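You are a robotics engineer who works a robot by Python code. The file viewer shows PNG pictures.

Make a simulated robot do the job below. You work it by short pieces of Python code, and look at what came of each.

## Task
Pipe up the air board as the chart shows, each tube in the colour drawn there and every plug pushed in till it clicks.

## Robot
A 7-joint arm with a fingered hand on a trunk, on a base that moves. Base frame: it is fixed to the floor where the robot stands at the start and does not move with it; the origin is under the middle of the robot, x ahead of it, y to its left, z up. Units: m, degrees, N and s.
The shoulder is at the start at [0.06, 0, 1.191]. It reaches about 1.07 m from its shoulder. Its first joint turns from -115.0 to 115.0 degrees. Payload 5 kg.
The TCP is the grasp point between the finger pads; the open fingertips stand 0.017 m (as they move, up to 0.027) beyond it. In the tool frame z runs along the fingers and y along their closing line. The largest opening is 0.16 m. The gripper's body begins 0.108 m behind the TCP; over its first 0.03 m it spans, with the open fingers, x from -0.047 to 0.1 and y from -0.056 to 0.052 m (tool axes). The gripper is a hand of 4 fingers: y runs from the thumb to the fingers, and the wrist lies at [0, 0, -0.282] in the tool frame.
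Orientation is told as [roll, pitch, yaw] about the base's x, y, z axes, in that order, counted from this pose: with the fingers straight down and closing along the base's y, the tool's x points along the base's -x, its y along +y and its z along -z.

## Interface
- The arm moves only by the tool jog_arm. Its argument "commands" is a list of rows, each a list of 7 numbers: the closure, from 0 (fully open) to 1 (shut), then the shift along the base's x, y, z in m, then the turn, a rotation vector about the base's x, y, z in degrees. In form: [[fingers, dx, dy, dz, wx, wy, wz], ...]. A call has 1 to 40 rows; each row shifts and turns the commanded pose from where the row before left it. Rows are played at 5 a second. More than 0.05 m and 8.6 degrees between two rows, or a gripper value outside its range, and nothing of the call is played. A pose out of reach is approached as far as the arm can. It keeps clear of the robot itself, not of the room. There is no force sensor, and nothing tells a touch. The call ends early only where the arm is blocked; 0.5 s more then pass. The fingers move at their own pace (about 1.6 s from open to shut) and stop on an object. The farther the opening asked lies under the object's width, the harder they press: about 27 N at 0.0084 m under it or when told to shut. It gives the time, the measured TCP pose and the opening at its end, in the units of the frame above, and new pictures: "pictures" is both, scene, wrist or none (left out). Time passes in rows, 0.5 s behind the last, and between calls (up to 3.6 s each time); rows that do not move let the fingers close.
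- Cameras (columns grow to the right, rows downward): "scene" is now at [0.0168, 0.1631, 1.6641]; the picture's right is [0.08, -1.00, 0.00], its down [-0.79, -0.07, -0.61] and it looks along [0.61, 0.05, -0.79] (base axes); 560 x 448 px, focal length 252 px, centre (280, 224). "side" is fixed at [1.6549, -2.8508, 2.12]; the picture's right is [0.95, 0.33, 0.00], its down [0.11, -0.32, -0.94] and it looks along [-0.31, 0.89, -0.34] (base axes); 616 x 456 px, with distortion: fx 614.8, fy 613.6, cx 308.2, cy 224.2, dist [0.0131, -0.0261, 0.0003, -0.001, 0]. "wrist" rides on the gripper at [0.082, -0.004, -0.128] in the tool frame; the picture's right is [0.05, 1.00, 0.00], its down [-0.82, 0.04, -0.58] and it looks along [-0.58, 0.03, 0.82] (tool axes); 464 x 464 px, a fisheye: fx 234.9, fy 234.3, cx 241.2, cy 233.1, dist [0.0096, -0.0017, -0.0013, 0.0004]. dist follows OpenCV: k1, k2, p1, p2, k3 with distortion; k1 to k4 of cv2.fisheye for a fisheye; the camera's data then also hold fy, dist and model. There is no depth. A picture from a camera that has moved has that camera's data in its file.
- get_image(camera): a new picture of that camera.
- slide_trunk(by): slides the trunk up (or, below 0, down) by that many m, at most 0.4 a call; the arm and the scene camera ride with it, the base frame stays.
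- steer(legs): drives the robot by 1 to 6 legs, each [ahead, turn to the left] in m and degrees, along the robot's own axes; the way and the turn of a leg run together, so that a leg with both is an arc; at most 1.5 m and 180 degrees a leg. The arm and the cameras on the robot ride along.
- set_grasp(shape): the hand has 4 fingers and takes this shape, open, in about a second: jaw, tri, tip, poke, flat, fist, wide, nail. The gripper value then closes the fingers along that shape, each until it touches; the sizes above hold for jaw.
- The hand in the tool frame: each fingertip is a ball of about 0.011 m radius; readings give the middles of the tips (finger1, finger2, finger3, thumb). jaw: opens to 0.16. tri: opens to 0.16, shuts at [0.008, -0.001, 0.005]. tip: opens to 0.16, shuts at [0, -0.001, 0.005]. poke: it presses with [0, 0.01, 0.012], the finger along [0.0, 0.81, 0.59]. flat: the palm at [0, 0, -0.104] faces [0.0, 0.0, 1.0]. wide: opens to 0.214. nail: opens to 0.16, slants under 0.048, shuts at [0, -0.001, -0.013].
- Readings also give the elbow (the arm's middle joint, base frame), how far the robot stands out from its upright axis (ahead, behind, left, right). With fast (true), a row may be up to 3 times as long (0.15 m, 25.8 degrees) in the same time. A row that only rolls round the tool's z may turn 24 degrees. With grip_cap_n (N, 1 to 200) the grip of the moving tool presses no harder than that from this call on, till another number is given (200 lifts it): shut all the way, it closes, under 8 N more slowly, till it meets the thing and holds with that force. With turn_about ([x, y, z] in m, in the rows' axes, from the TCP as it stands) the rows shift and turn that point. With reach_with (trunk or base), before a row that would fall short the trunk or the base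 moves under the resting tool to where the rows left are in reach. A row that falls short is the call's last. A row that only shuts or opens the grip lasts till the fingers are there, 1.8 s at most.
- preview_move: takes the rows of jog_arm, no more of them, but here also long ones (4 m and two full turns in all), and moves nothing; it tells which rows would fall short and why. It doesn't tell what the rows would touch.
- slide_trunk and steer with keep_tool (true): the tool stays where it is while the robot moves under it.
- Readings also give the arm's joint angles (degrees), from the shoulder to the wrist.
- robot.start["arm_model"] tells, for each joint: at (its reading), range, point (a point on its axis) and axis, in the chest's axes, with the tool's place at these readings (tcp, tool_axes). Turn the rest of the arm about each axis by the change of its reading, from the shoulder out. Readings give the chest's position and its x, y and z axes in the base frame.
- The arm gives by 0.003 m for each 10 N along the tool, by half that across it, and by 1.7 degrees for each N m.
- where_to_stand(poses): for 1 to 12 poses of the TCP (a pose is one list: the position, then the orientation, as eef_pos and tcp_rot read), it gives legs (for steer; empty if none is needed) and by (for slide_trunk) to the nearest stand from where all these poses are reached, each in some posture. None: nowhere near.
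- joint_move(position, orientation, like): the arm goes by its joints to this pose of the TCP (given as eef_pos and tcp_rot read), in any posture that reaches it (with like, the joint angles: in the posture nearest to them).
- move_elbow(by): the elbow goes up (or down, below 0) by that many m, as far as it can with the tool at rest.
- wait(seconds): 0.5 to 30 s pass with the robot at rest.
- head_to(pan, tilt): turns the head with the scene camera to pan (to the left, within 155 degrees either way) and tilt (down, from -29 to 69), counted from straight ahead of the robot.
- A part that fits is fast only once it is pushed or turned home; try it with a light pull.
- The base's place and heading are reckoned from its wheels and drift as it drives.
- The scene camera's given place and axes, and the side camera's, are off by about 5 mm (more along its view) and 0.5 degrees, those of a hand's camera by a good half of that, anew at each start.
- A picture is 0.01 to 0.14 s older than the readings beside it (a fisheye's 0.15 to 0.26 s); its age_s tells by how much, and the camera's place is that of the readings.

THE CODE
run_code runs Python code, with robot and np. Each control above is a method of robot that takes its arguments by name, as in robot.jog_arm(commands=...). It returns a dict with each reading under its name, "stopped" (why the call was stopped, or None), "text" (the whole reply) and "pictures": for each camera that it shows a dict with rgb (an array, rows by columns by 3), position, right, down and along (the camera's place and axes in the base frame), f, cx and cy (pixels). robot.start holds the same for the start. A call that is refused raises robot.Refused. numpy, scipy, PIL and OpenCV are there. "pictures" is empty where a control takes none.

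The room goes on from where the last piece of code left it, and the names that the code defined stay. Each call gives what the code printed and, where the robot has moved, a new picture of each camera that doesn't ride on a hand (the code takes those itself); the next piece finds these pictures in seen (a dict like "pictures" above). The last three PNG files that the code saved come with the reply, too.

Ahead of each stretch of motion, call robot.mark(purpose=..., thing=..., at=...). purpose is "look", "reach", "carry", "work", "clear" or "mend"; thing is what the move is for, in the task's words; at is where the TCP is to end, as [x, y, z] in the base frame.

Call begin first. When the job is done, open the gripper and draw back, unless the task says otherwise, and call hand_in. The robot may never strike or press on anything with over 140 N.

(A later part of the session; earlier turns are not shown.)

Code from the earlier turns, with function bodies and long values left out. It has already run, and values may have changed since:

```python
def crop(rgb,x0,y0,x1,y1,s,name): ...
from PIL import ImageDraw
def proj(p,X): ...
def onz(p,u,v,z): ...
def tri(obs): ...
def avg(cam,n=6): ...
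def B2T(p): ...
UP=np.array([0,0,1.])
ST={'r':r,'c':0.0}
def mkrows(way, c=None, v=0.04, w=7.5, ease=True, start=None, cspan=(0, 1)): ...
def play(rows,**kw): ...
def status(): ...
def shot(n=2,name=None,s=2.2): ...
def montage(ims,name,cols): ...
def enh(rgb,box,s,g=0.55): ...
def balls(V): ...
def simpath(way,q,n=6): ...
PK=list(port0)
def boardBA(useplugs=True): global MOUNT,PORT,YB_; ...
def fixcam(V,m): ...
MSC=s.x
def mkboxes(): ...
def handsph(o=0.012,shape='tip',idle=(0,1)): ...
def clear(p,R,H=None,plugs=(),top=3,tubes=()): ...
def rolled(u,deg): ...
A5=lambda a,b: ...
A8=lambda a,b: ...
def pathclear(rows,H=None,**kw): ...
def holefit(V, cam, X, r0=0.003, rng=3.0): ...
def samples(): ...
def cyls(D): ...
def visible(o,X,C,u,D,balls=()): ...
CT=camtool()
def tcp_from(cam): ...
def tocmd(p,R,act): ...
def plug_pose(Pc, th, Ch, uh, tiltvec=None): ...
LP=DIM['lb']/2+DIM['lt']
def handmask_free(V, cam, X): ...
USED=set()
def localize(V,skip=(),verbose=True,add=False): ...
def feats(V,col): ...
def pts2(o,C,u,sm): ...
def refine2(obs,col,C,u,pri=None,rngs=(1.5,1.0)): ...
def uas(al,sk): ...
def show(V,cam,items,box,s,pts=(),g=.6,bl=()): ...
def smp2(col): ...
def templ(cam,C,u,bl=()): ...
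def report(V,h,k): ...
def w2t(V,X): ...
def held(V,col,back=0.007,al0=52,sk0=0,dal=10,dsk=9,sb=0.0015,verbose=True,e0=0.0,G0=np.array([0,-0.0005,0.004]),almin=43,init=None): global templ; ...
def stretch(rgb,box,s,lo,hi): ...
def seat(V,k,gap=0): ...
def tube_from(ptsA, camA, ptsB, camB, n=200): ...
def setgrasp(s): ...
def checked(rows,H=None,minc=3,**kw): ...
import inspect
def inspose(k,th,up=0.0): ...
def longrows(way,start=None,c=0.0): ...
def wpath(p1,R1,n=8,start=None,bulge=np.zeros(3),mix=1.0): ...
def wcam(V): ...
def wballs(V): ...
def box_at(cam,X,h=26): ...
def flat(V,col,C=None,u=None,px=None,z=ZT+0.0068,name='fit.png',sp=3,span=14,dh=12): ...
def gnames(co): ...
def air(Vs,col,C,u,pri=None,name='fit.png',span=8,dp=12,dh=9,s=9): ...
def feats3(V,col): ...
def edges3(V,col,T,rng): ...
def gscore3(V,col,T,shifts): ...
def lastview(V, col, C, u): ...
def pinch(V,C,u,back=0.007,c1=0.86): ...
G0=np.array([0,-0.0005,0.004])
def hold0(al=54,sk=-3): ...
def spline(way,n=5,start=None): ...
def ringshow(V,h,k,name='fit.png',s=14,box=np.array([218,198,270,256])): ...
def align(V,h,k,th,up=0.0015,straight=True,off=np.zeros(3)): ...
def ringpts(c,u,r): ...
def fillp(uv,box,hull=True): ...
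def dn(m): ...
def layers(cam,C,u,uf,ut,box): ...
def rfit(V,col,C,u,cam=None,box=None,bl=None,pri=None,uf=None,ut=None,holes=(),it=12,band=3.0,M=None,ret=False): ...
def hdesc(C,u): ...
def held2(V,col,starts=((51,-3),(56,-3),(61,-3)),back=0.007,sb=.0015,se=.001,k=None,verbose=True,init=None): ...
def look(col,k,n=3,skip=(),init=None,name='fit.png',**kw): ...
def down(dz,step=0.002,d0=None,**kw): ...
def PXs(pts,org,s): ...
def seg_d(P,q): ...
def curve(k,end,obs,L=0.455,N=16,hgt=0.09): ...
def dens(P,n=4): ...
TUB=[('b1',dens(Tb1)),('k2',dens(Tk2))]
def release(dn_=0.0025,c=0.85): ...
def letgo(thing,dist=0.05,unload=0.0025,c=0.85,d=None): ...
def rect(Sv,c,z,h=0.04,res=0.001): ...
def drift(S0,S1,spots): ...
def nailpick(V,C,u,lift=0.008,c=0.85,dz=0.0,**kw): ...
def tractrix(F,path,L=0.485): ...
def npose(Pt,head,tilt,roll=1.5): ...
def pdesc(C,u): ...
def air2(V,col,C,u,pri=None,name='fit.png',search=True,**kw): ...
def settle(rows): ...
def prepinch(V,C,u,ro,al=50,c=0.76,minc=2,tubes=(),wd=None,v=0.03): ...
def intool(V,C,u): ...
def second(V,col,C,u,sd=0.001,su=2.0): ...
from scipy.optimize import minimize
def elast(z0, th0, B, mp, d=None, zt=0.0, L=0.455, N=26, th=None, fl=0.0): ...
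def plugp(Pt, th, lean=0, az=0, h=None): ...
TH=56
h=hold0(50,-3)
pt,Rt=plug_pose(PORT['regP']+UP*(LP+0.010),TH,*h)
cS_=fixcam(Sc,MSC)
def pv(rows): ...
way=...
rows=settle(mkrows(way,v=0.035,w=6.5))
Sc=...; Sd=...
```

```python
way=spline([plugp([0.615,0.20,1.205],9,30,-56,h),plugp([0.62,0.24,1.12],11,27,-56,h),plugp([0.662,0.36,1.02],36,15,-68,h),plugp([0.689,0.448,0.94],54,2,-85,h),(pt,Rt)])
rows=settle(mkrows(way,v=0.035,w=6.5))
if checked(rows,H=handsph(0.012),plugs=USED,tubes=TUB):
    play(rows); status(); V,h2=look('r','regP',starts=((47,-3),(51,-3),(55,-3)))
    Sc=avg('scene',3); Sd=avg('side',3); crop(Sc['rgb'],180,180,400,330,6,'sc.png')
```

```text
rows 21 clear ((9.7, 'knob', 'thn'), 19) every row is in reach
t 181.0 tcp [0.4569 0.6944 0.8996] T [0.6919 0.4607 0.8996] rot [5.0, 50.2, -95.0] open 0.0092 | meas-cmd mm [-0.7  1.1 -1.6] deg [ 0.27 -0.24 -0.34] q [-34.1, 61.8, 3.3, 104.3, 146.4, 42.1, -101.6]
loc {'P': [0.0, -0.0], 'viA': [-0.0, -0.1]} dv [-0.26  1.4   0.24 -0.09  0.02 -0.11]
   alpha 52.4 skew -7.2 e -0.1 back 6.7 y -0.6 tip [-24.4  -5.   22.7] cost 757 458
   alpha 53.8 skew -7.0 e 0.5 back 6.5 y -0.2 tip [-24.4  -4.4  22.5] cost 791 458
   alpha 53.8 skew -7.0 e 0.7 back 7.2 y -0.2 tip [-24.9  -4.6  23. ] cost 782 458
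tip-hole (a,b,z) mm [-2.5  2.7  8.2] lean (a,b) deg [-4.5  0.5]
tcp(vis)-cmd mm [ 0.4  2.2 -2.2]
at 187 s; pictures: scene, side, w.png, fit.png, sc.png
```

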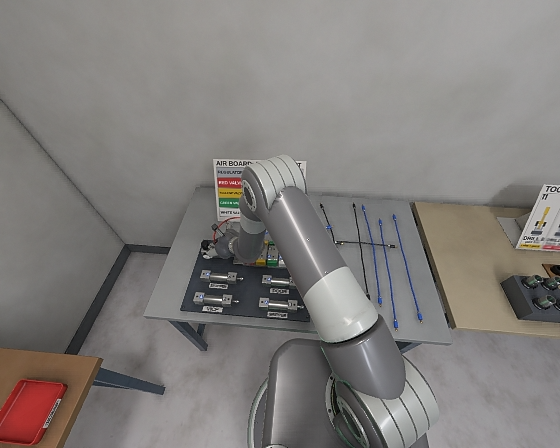

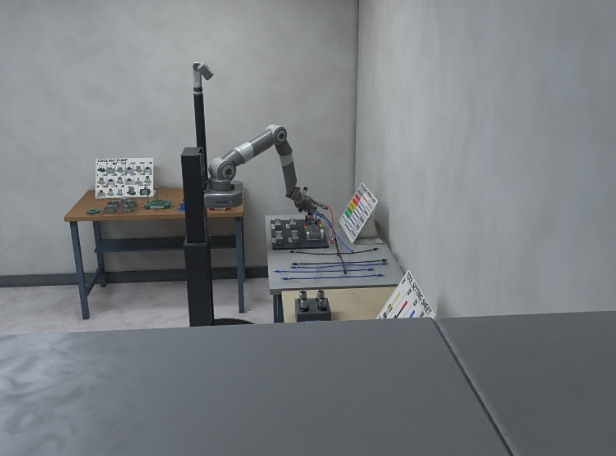

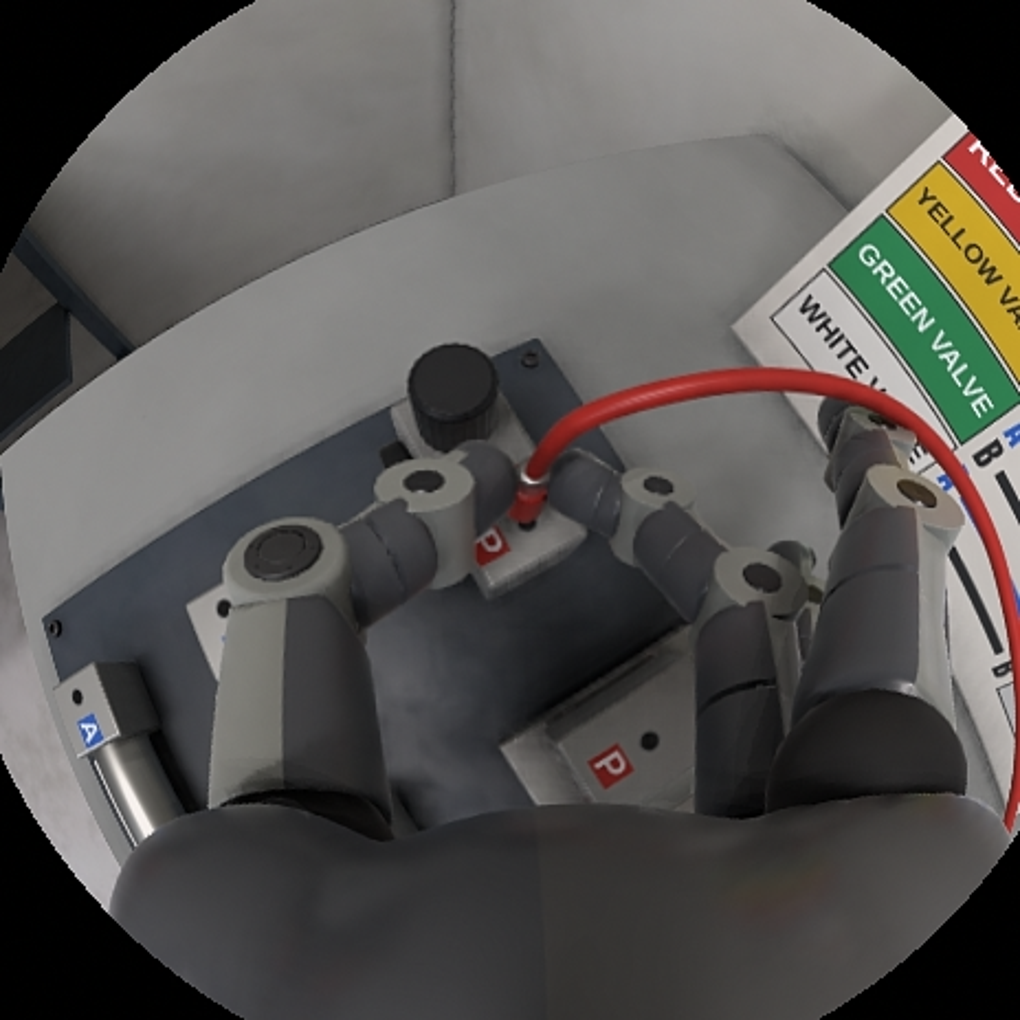

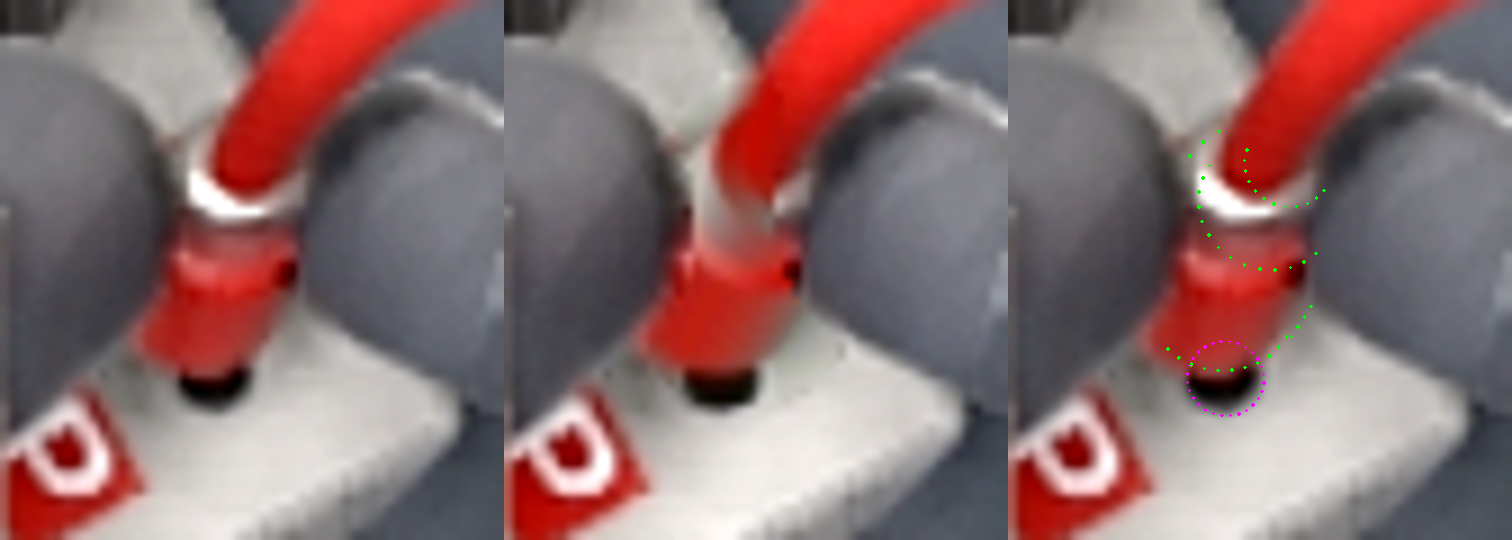

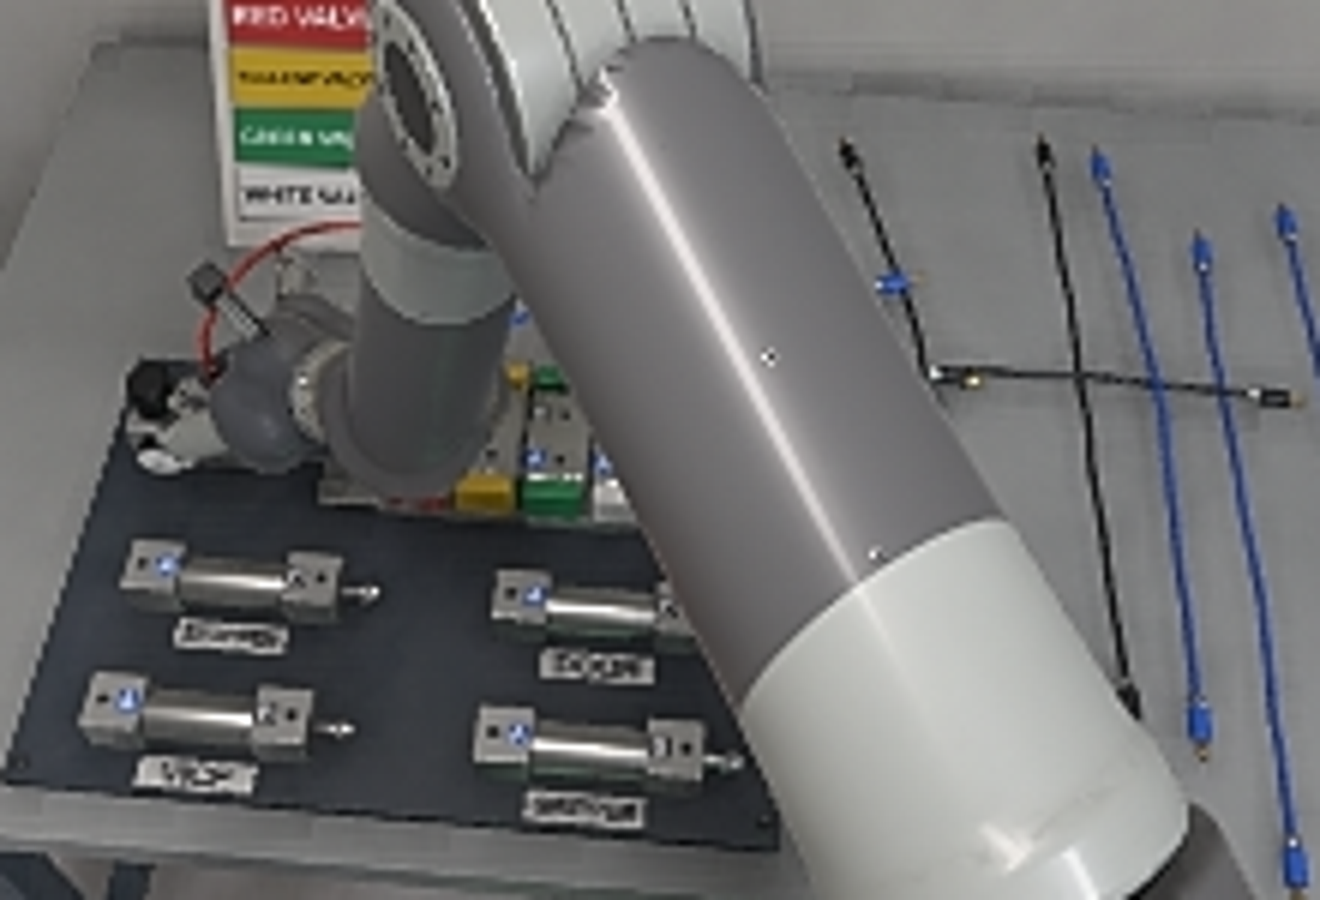

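```python
src=inspect.getsource(rfit)
src=src.replace("A+=[m,m*s,m*(s*s-.33)]","l=np.clip(((X-qa[0])*t[0]+(Y-qa[1])*t[1])/rp,-2,2); A+=[m,m*s,m*(s*s-.33)]+([m*l,m*(l*l-.33),m*l*s] if k==4 else [])")
src=src.replace("lam=np.r_[np.tile([.02,.4,.6],6),np.full(nb,.15)]","lam=np.r_[np.tile([.02,.6,.9],4),[.02,.3,.4,.3,.4,.4],[.02,.5,.8],np.full(nb,.15)]")
src=src.replace("f(uf0,x[3]+x[5],x[4]+x[6]),f(ut0,x[3]+x[5]+x[7],x[4]+x[6]+x[8])","f(u0,x[3],x[4]),f(ut0,x[3]+x[7],x[4]+x[8])")
src=src.replace("L,occ,ax=layers(cam,c,v,vf,vt,box); A=[]","L,occ,ax=layers(cam,c,v,vf,vt,box,(x[5]*e1+x[6]*e2)*1e-4); A=[]")
src=src.replace("np.degrees(vf-v)/3.0,np.degrees(vt-vf)/7","x[5:7]/3.0,np.degrees(vt-vf)/10")
exec(src)
exec(inspect.getsource(layers).replace("def layers(cam,C,u,uf,ut,box):","def layers(cam,C,u,uf,ut,box,to=0):").replace("np.r_[P(F,ut,RD['ru']),P(F-ut*.03,ut,RD['ru'])]","np.r_[P(F+to,uf,RD['ru']),P(F+to-ut*.03,ut,RD['ru'])]"))
RSRC=src
def held2(V,col,starts=((51,-3),(56,-3),(61,-3)),back=0.007,sb=.0015,se=.001,verbose=True,init=None,ys=(0,)):
    pri=lambda c,v:[((c-G0)@v-back)/sb*2,(c-G0)@np.array([v[2],0,-v[0]])/se]
    holes=[proj(V['cam'],ringpts(PORT[q],UP,.0034)) for q in PK if q not in USED] if 'cam' in V else []
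    bl=[(V['tips'][1],.0112),(V['tips'][3],.0128)]; box=np.array([216,196,272,256]); res=[]
    if init is None: u=uas(*starts[len(starts)//2]); C=G0+u*back
    else: C,u=init
    M=rfit(V,col,C,u,box=box,bl=bl,it=0,band=4.5)['M']
    for C,u in ([(G0+uas(*s)*back+[0,y,0],uas(*s)) for s in starts for y in ys] if init is None else [init]):
        ut=u+[0,u[1]*2,0]; f=rfit(V,col,C,u,box=box,bl=bl,pri=pri,holes=holes,M=M,ut=ut/np.linalg.norm(ut)); res.append(f)
        if verbose: print('  ',hdesc(f['C'],f['u']),'cost %.0f'%f['cost'],f['n'])
    f=min(res,key=lambda f:f['cost']); V['fit']=f; return f['C'],f['u']
def fitshow(V,h,k,name='fit.png',s=9):
    f=V['fit']; box=f['box']; I=show(V,CT,[h],box,s,bl=balls(V)); d=ImageDraw.Draw(I)
    for q in (proj(V['cam'],ringpts(PORT[k],UP,.0035))-box[:2]+.5)*s: d.ellipse([q[0]-1.2,q[1]-1.2,q[0]+1.2,q[1]+1.2],fill=(255,0,255))
    montage([enh(V['rgb'],box,s,.6),enh(f['img'],box,s,.6),I],name,3)
V=shot(4); localize(V,skip=('regP',)); h=held2(V,'r',starts=((49,-5),(53,-5),(53,-9)),ys=(0,-0.0015)); report(V,h,'regP'); fitshow(V,h,'regP')
enh(V['rgb'],(222,204,262,250),24,.7).save('z.png'); print(V['tips'])
```

```text
loc {'P': [0.0, -0.0], 'viA': [-0.0, -0.1]} dv [-0.28  1.32  0.28 -0.08  0.02 -0.12]
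   alpha 55.4 skew -4.2 e 0.2 back 7.6 y -2.1 tip [-25.9  -5.   22.2] cost 396 487
   alpha 55.6 skew -4.2 e 0.2 back 7.4 y -2.1 tip [-25.9  -5.   21.9] cost 396 487
   alpha 55.8 skew -4.1 e 0.2 back 7.4 y -2.2 tip [-25.9  -4.9  21.9] cost 403 487
   alpha 55.6 skew -4.1 e 0.1 back 7.3 y -2.1 tip [-25.8  -4.9  21.8] cost 397 487
   alpha 58.8 skew -7.2 e 1.1 back 6.9 y -1.1 tip [-25.8  -5.5  20.9] cost 748 487
   alpha 55.7 skew -4.2 e 0.2 back 7.3 y -2.1 tip [-25.8  -5.   21.9] cost 398 487
tip-hole (a,b,z) mm [-3.3  1.4  7.6] lean (a,b) deg [-3.6 -3.8]
[[ 0.0294  0.0966  0.0037]
 [ 0.0003  0.012   0.0063]
 [-0.0293  0.0954  0.0037]
 [ 0.     -0.0184  0.0025]]
at 192 s; pictures: fit.png, z.png
```

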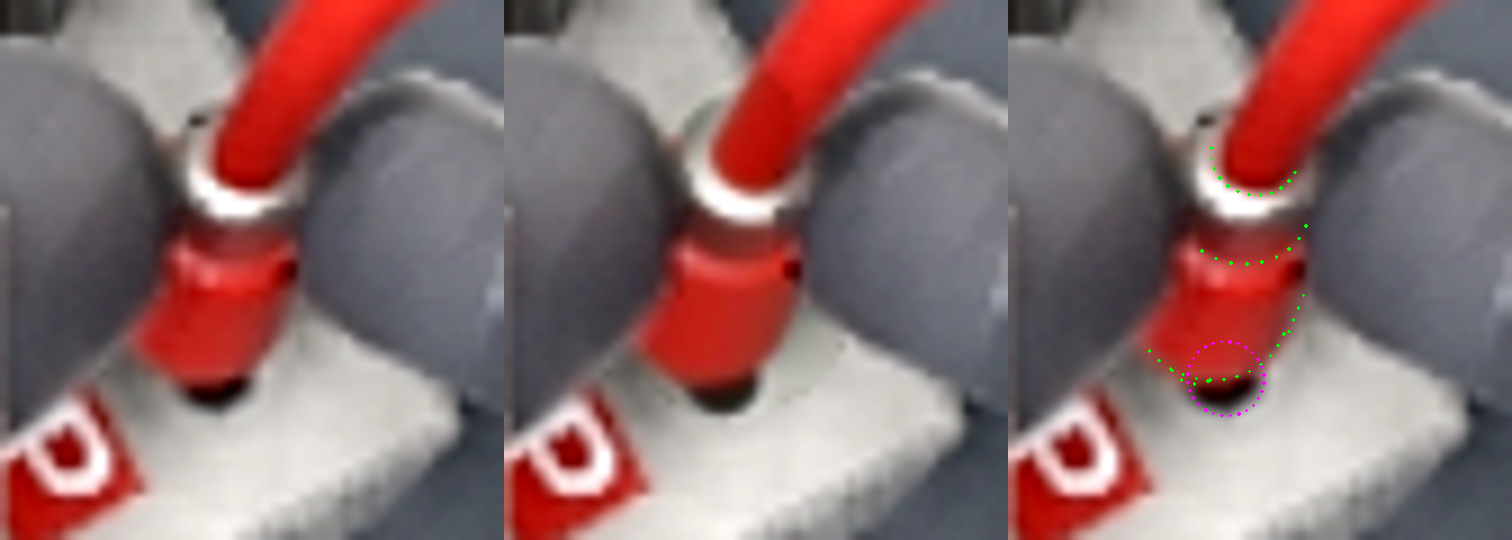

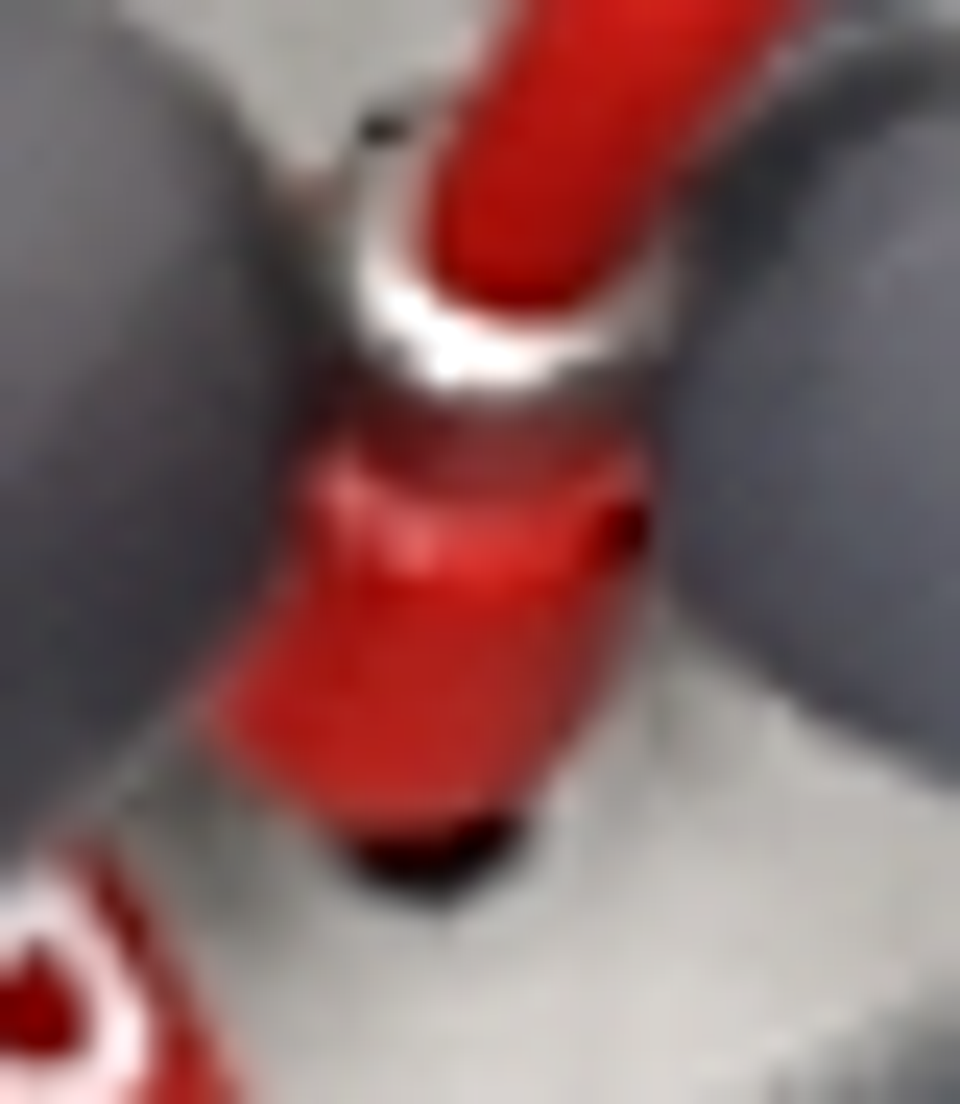

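```python
def holeoff(V,k):
    f=V['fit']; cam=V['cam']; ring=proj(cam,ringpts(PORT[k],UP,.0034)); box=f['box']; c=proj(cam,PORT[k])
    Y,X=np.mgrid[box[1]:box[3],box[0]:box[2]]; M=np.hypot(X-c[0],Y-c[1])<8.5
    for cc,r in [(V['tips'][1],.0112),(V['tips'][3],.0128)]:
        d=cc-CT['position']; D=np.linalg.norm(d); M&=dn(fillp(proj(CT,ringpts(cc-d/D*r*r/D,d/D,r)),box))<.05
    M|=f['M']
    cost=lambda s:rfit(V,'x',f['C'],f['u'],box=box,holes=[ring+s],M=M,ut=f['ut'],it=0)['cost']+3*(s@s)/.8**2
    o=minimize(cost,np.zeros(2),method='Nelder-Mead',options=dict(initial_simplex=np.array([[0,0],[.8,0],[0,-.8]]),xatol=.08,fatol=.5,maxfev=60))
    off=onz(cam,*(c+o.x),PORT[k][2])-PORT[k]; print('hole shift px',np.round(o.x,2),'mm',np.round(B2T(off)*1e3,1),'gain %.0f'%(cost(np.zeros(2))-o.fun)); return off
def look(col,k,n=2,skip=(),init=None,ho=False,**kw):
    V=shot(n,'w.png'); localize(V,skip=(k,)+tuple(skip)); h=held2(V,col,init=init,**kw); V['tip'],_=report(V,h,k); V['h']=h; fitshow(V,h,k)
    V['off']=holeoff(V,k) if ho else np.zeros(3)
    print('tcp(vis)-cmd mm',np.round(B2T(tcp_from(V['cam'])[0]-ST['cmd'][0])*1e3,1))
    return V,h
def align(V,h,k,th,up=0.0015,straight=True,off=np.zeros(3)):
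    act=tcp_from(V['cam'])
    if straight: p,R=plug_pose(PORT[k]+off+UP*(LP+up),th,*h)
    else: R=act[1]; p=PORT[k]+off+UP*up-R@(h[0]+h[1]*LP)
    pc,Rc=tocmd(p,R,act); play(settle(mkrows([(pc,Rc)],v=0.008,w=4))); status()
off=holeoff(V,'regP')
print(clear(*plug_pose(PORT['regP']+UP*0.0109,TH,*h),plugs=USED,tubes=TUB,top=5))
align(V,h,'regP',TH,off=off,up=0.002); V,h=look('r','regP',init=h,ho=True)
```

```text
hole shift px [-0.52 -0.61] mm [-0.1  0.7  0. ] gain 57
[(3.9, 'gauge', 'th0'), (6.1, 'reg', 'thn'), (8.4, 'plug RA', 'palm'), (9.8, 'knob', 'thn'), (12.7, 'Pblock', 'f31')]
t 197.0 tcp [0.4597 0.692  0.8929] T [0.6935 0.4574 0.8929] rot [7.7, 54.9, -91.6] open 0.0093 | meas-cmd mm [-0.   1.  -2.6] deg [-0.07 -0.39 -0.18] q [-33.6, 64.6, 2.4, 104.6, 143.0, 51.8, -106.3]
loc {'P': [-0.0, -0.0], 'stA': [0.0, 0.1], 'viA': [0.0, -0.1]} dv [ 0.2   0.71 -0.98 -0.05 -0.06 -0.01]
   alpha 56.8 skew -5.5 e -0.1 back 7.0 y -2.2 tip [-26.   -5.7  20.8] cost 389 517
tip-hole (a,b,z) mm [-0.9 -0.4  2.2] lean (a,b) deg [-1.9 -0.8]
hole shift px [-0.55 -0.69] mm [-0.1  0.7  0. ] gain 21
tcp(vis)-cmd mm [ 0.9  1.8 -2.4]
at 197 s; pictures: scene, side, w.png, fit.png
```

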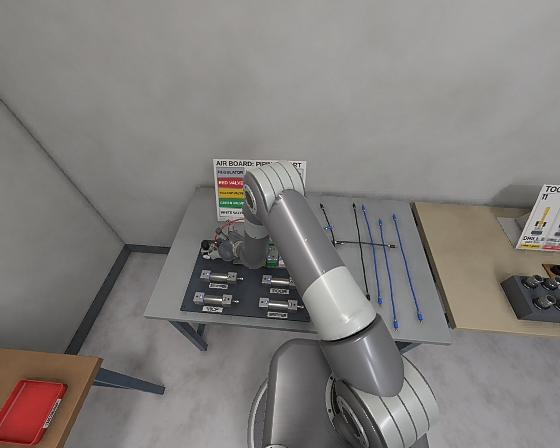

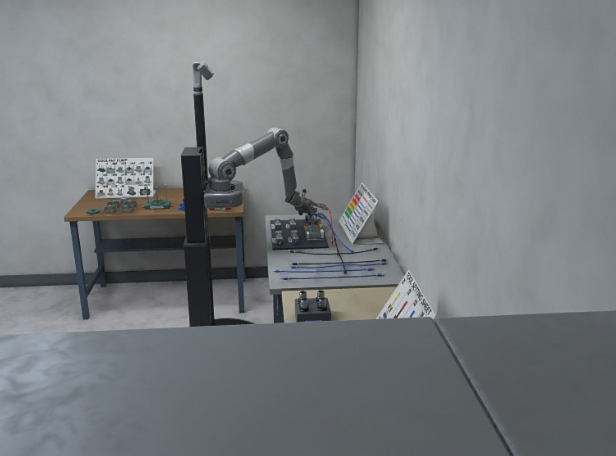

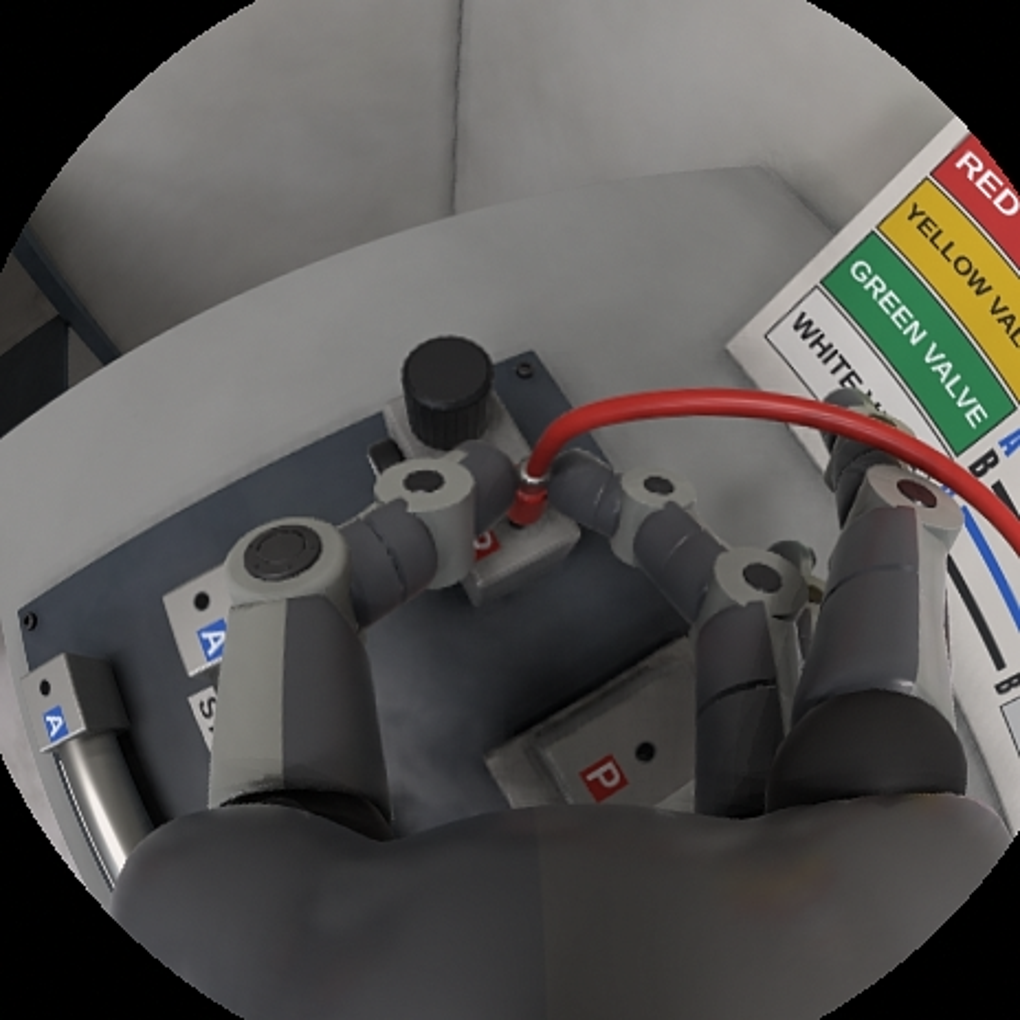

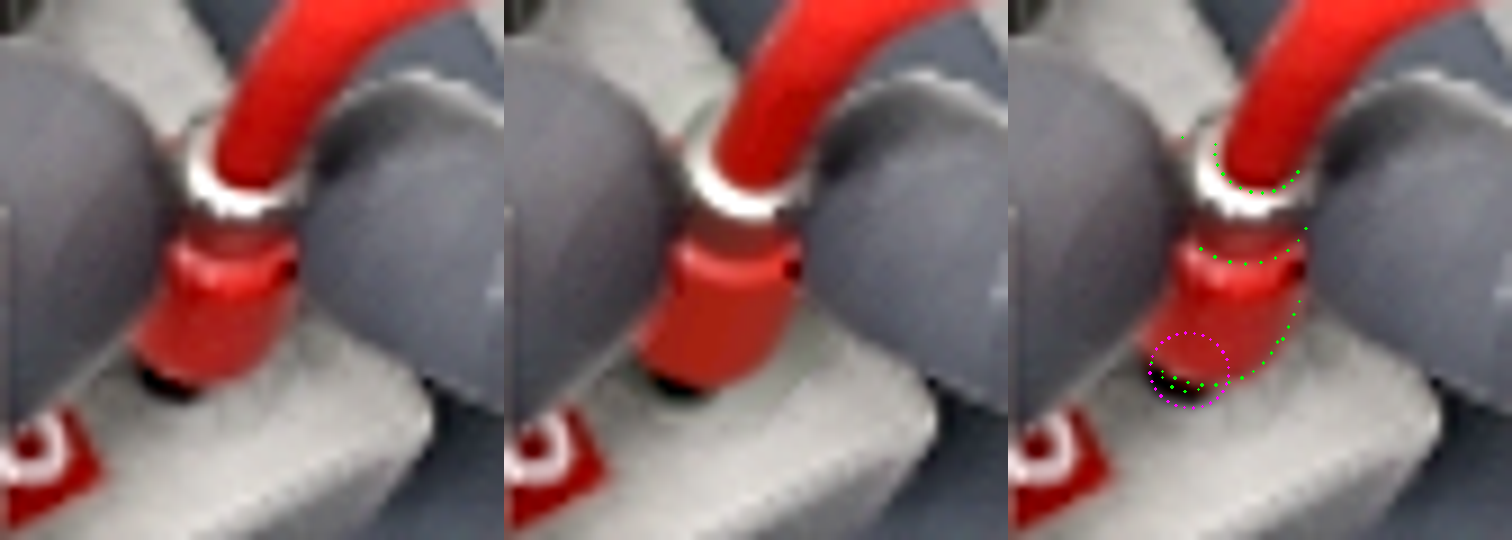

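```python
def enter(V,k,col,thing,depth=0.007,bias=0.0003):
    tip=V['tip']; R=tcp_from(V['cam'])[1]; w=-R[:,2]*[1,1,0]; w/=np.linalg.norm(w)
    robot.mark(purpose='work',thing=thing,at=[float(x) for x in tcp_from(V['cam'])[0]-UP*((tip-PORT[k])[2]+0.013)])
    d0=(PORT[k]+V['off']+w*bias-tip)*[1,1,0]; ST['zc']=ST['cmd'][0][2]-(tip-PORT[k])[2]; ST['lag0']=(tcp_from(V['cam'])[0]-ST['cmd'][0])[2]
    down(ST['cmd'][0][2]-ST['zc']+depth,d0=d0); return look(col,k,init=V['h'])
V,h=enter(V,'regP','r','push the red plug into the regulator port P',bias=0.0)
```

```text
t 198.8 tcp [0.459  0.6922 0.8872] T [0.693  0.4578 0.8872] rot [7.7, 54.9, -91.6] open 0.0093 | meas-cmd mm [-1.  -0.1  0.9] deg [-0.07 -0.39 -0.18] q [-33.7, 65.5, 2.3, 103.9, 142.9, 52.1, -106.3]
loc {'P': [-0.0, -0.0], 'stA': [0.0, 0.1], 'viA': [-0.0, -0.1]} dv [-0.68  0.85 -0.26 -0.03  0.03 -0.13]
   alpha 58.2 skew -4.9 e -0.3 back 6.7 y -2.1 tip [-26.3  -5.2  20. ] cost 386 532
tip-hole (a,b,z) mm [-1.4 -0.3 -3.5] lean (a,b) deg [-2.  -2.1]
tcp(vis)-cmd mm [-0.4  1.7  0.8]
at 199 s; pictures: scene, side, w.png, fit.png
```

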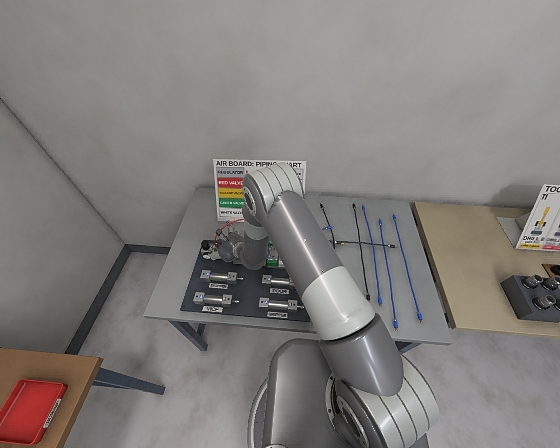

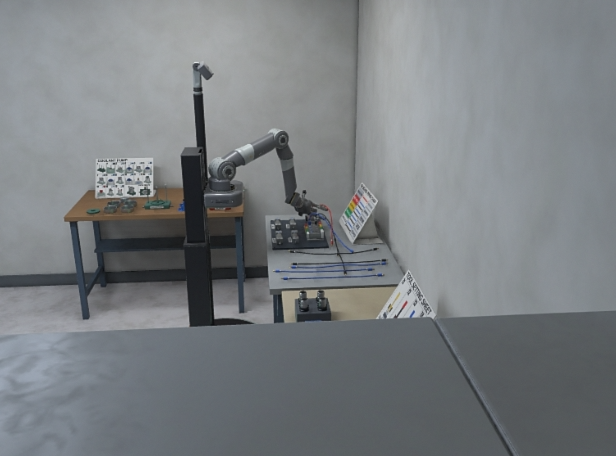

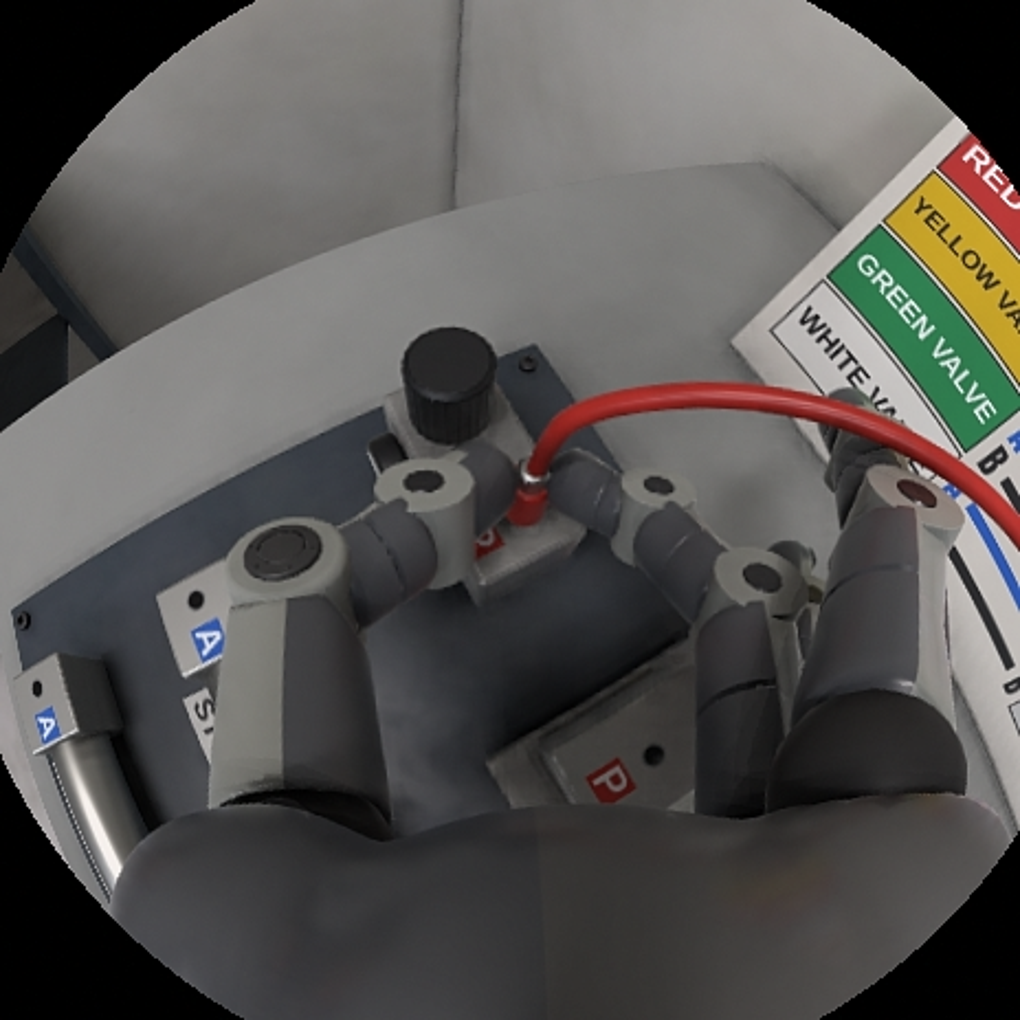

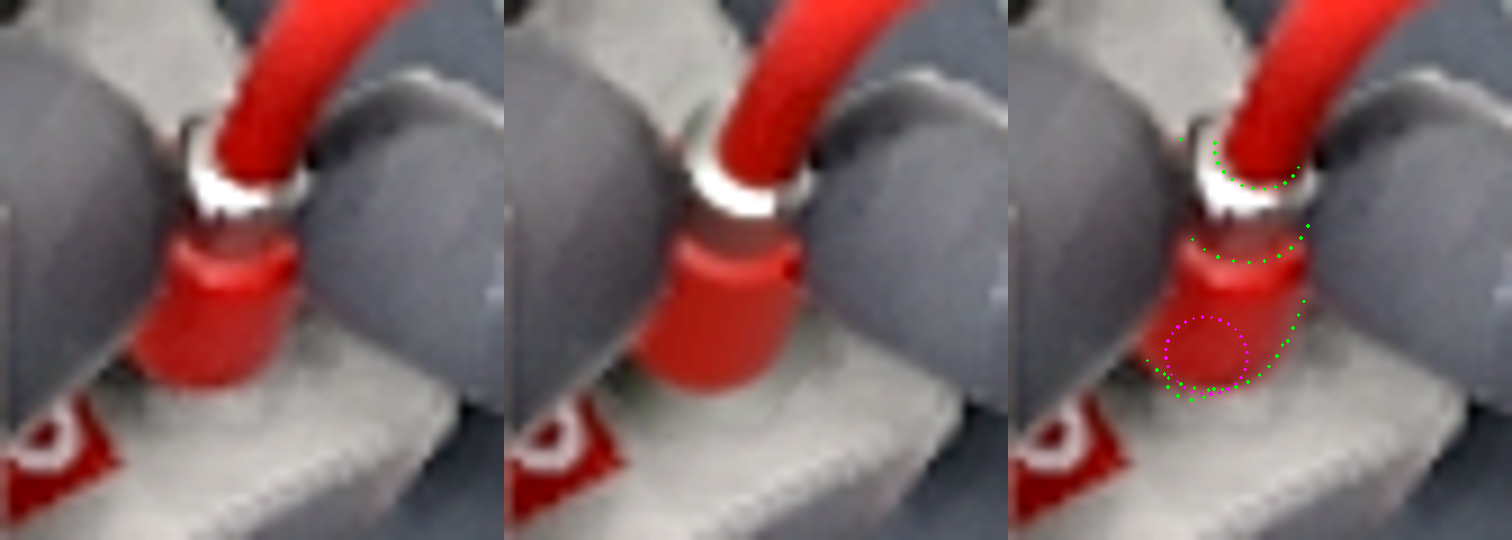

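```python
def home(V,k,col,total=0.0215,pull=0.003):
    down(ST['cmd'][0][2]-(ST['zc']-total),step=0.0028); Vp,h=look(col,k,init=V['h']); dp=(Vp['tip']-PORT[k])[2]
    lag=(tcp_from(Vp['cam'])[0]-ST['cmd'][0])[2]-ST['lag0']; print('PUSH depth %.1f lag %.1f'%(dp*1e3,lag*1e3))
    if dp>-0.011 or lag<0.0065: print('not pulling'); return Vp,h
    play([[1,0,0,(lag+pull+0.0008)/3,0,0,0]]*3); status(); V2,h=look(col,k,init=h)
    print('PULL: tcp rise %.1f lag %.1f depth %.1f'%((tcp_from(V2['cam'])[0]-tcp_from(Vp['cam'])[0])[2]*1e3,((tcp_from(V2['cam'])[0]-ST['cmd'][0])[2]-ST['lag0'])*1e3,(V2['tip']-PORT[k])[2]*1e3)); return V2,h
V,h=home(V,'regP','r')
Sd=avg('side',4); crop(Sd['rgb'],270,170,390,280,10,'sd.png')
```

```text
t 200.1 tcp [0.4587 0.6911 0.8808] T [0.6923 0.4569 0.8808] rot [7.7, 55.5, -91.6] open 0.0098 | meas-cmd mm [-1.3 -1.2  9. ] deg [ 0.53 -0.41 -0.19] q [-33.0, 67.1, 3.1, 102.8, 142.9, 52.9, -107.6]
loc {'P': [-0.0, -0.0], 'stA': [0.0, 0.1], 'viA': [-0.0, -0.0]} dv [-0.59  0.68 -0.47 -0.03  0.06 -0.02]
   alpha 58.9 skew -4.8 e -0.0 back 6.9 y -1.9 tip [-26.6  -5.   20. ] cost 305 480
tip-hole (a,b,z) mm [ -1.   -0.3 -10.9] lean (a,b) deg [-2.  -2.2]
tcp(vis)-cmd mm [-0.3  1.7  8. ]
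PUSH depth -10.9 lag 10.5
not pulling
at 201 s; pictures: scene, side, w.png, fit.png, sd.png
```

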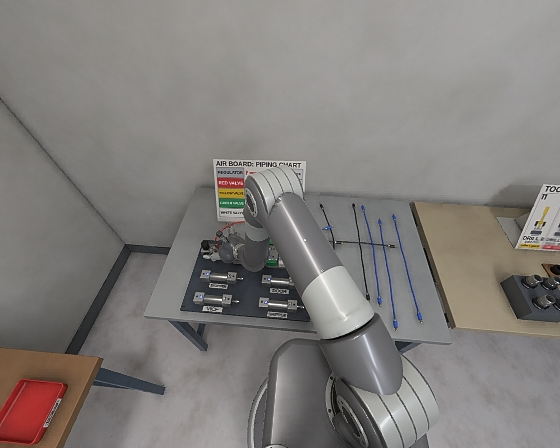

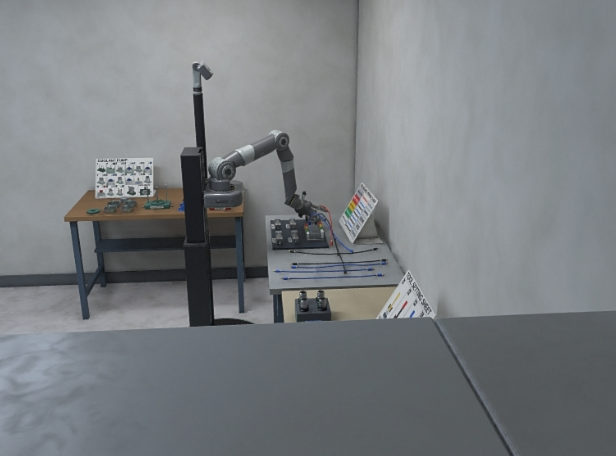

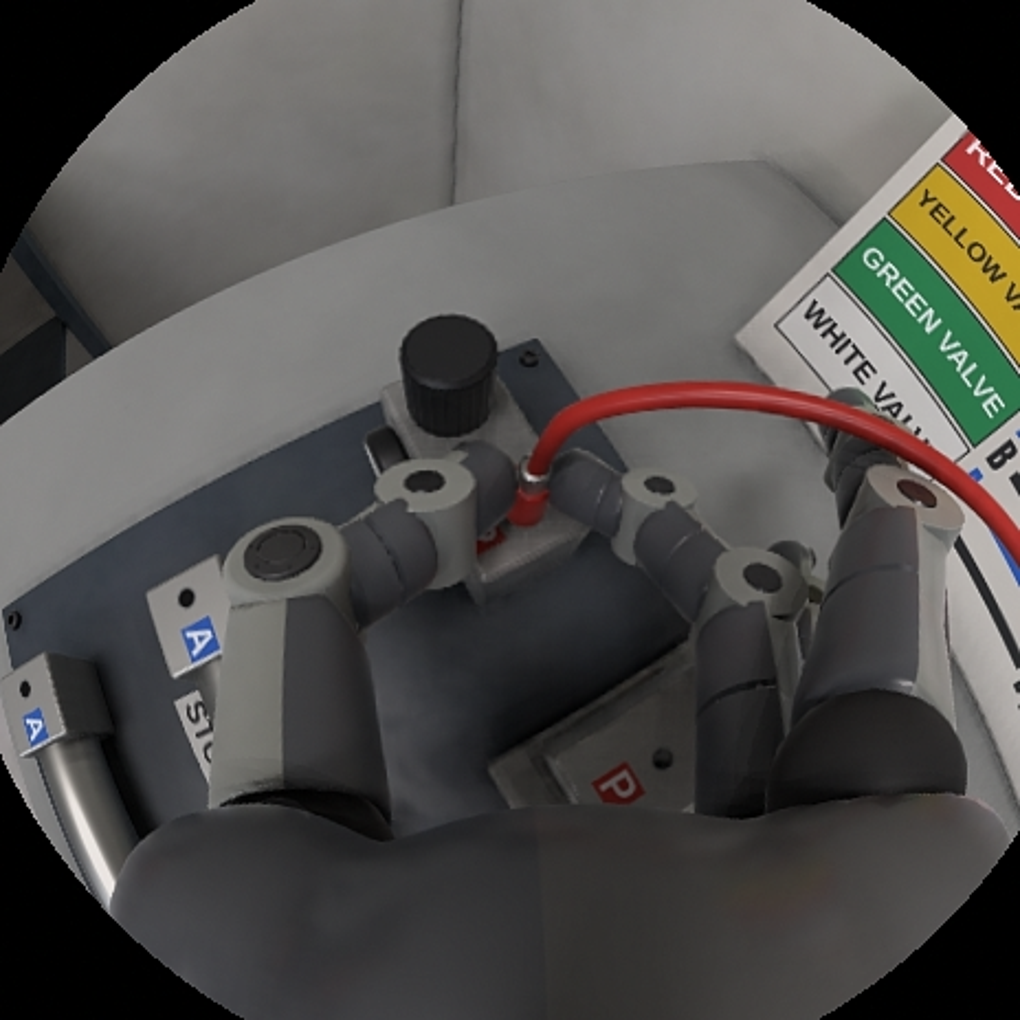

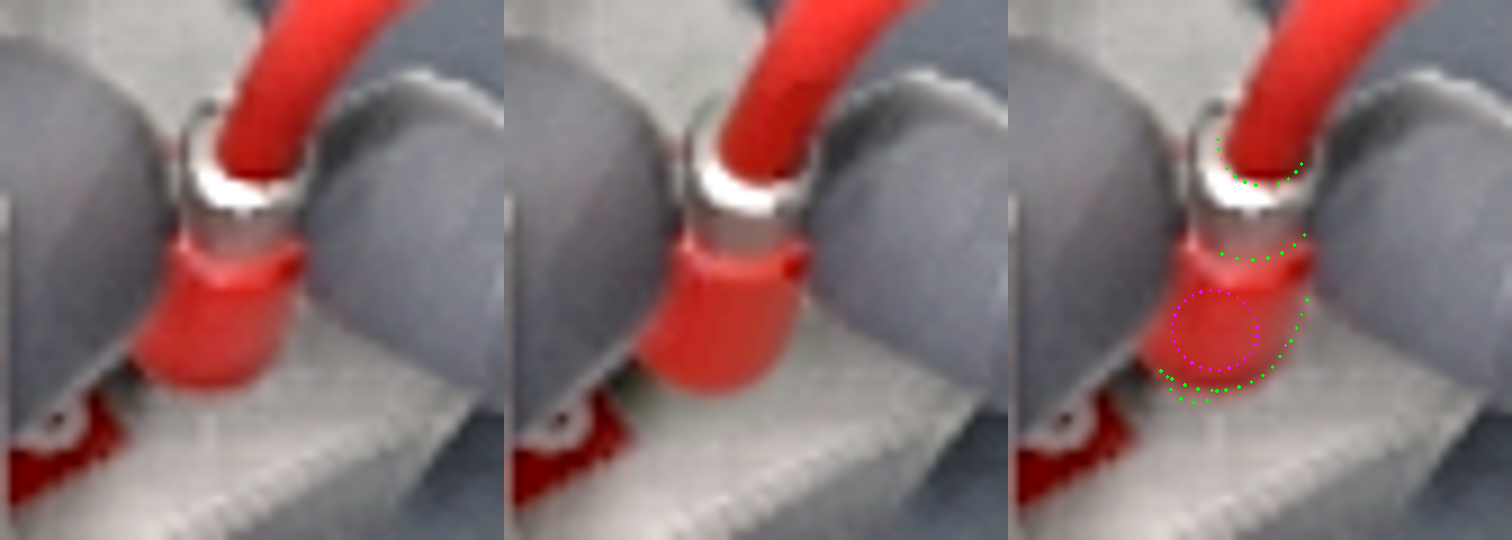

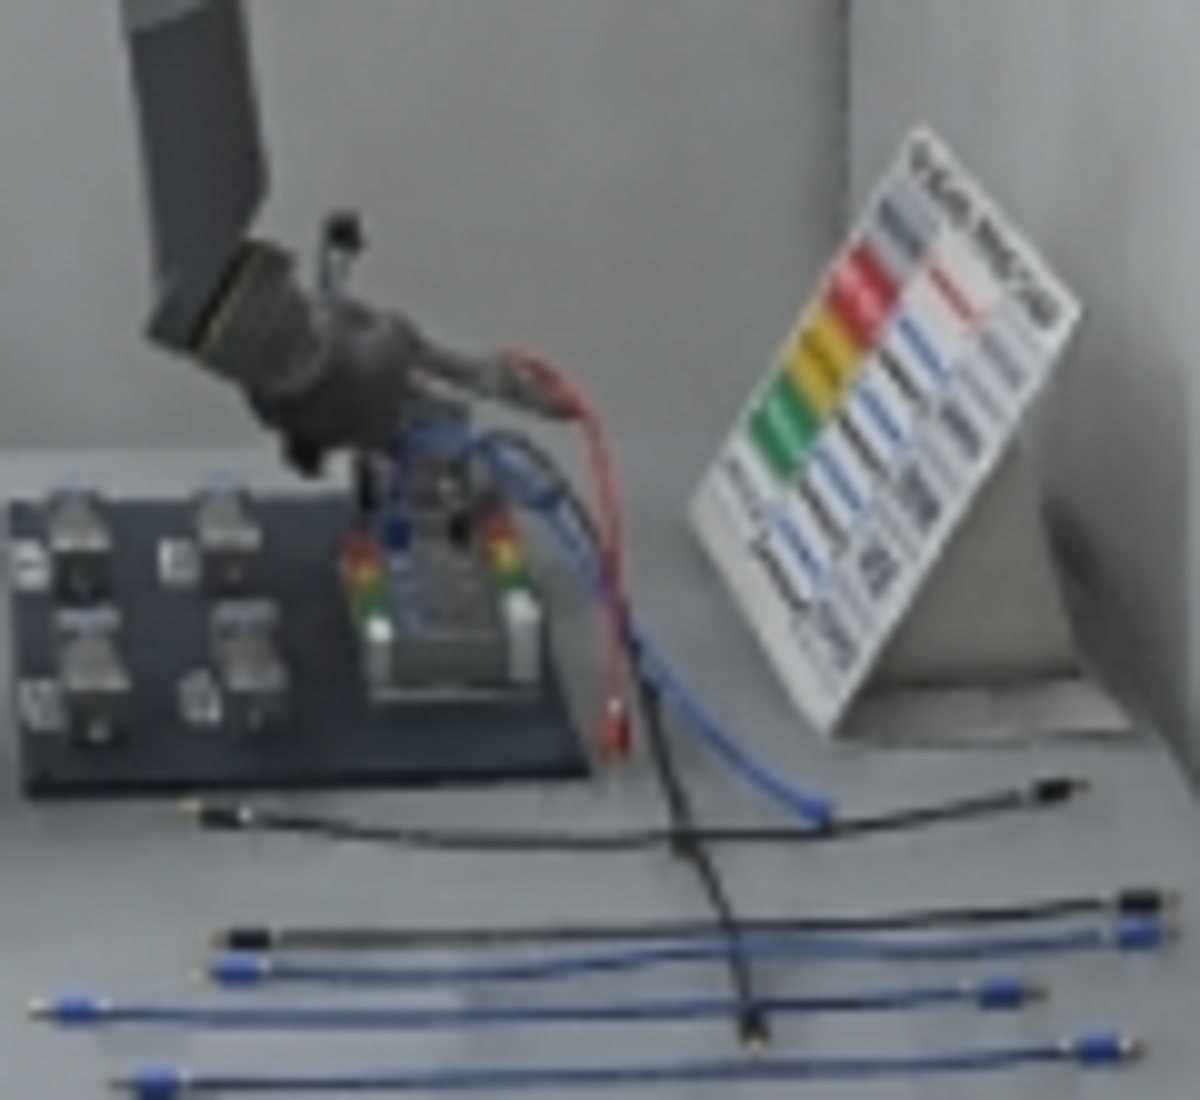

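```python
def pulltest(Vp,k,col,pull=0.003):
    lag=(tcp_from(Vp['cam'])[0]-ST['cmd'][0])[2]-ST['lag0']
    play([[1,0,0,(lag+pull)*f,0,0,0] for f in (.45,.35,.2)]); status(); V2,h=look(col,k,init=Vp['h'])
    print('PULL: tcp rise %.1f lag %.1f depth %.1f'%((tcp_from(V2['cam'])[0]-tcp_from(Vp['cam'])[0])[2]*1e3,((tcp_from(V2['cam'])[0]-ST['cmd'][0])[2]-ST['lag0'])*1e3,(V2['tip']-PORT[k])[2]*1e3)); return V2,h
print(V['tips'],B2T(PORT['regP']),B2T(PORT['P']))
V,h=pulltest(V,'regP','r',pull=0.0035)
```

```text
[[ 0.0294  0.0966  0.0037]
 [ 0.0003  0.012   0.0063]
 [-0.0293  0.0954  0.0037]
 [ 0.0003 -0.0166  0.003 ]] [0.6934 0.4622 0.8573] [0.6913 0.3681 0.8571]
t 201.6 tcp [0.4583 0.6919 0.8818] T [0.6922 0.4578 0.8818] rot [7.5, 54.6, -91.7] open 0.0094 | meas-cmd mm [-1.7 -0.4 -4. ] deg [-0.37 -0.27 -0.12] q [-33.2, 66.1, 2.9, 103.5, 143.2, 51.7, -107.0]
loc {'P': [-0.0, -0.0], 'stA': [0.0, 0.1], 'viA': [-0.0, -0.1]} dv [-0.41  0.64 -0.21 -0.02  0.06 -0.05]
   alpha 57.7 skew -3.7 e 0.3 back 7.3 y -2.1 tip [-26.5  -4.6  21. ] cost 402 533
tip-hole (a,b,z) mm [ -1.1  -0.8 -10.2] lean (a,b) deg [-0.9 -2.6]
tcp(vis)-cmd mm [-0.9  1.1 -4.7]
PULL: tcp rise 1.3 lag -2.2 depth -10.2
at 202 s; pictures: scene, side, w.png, fit.png
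```

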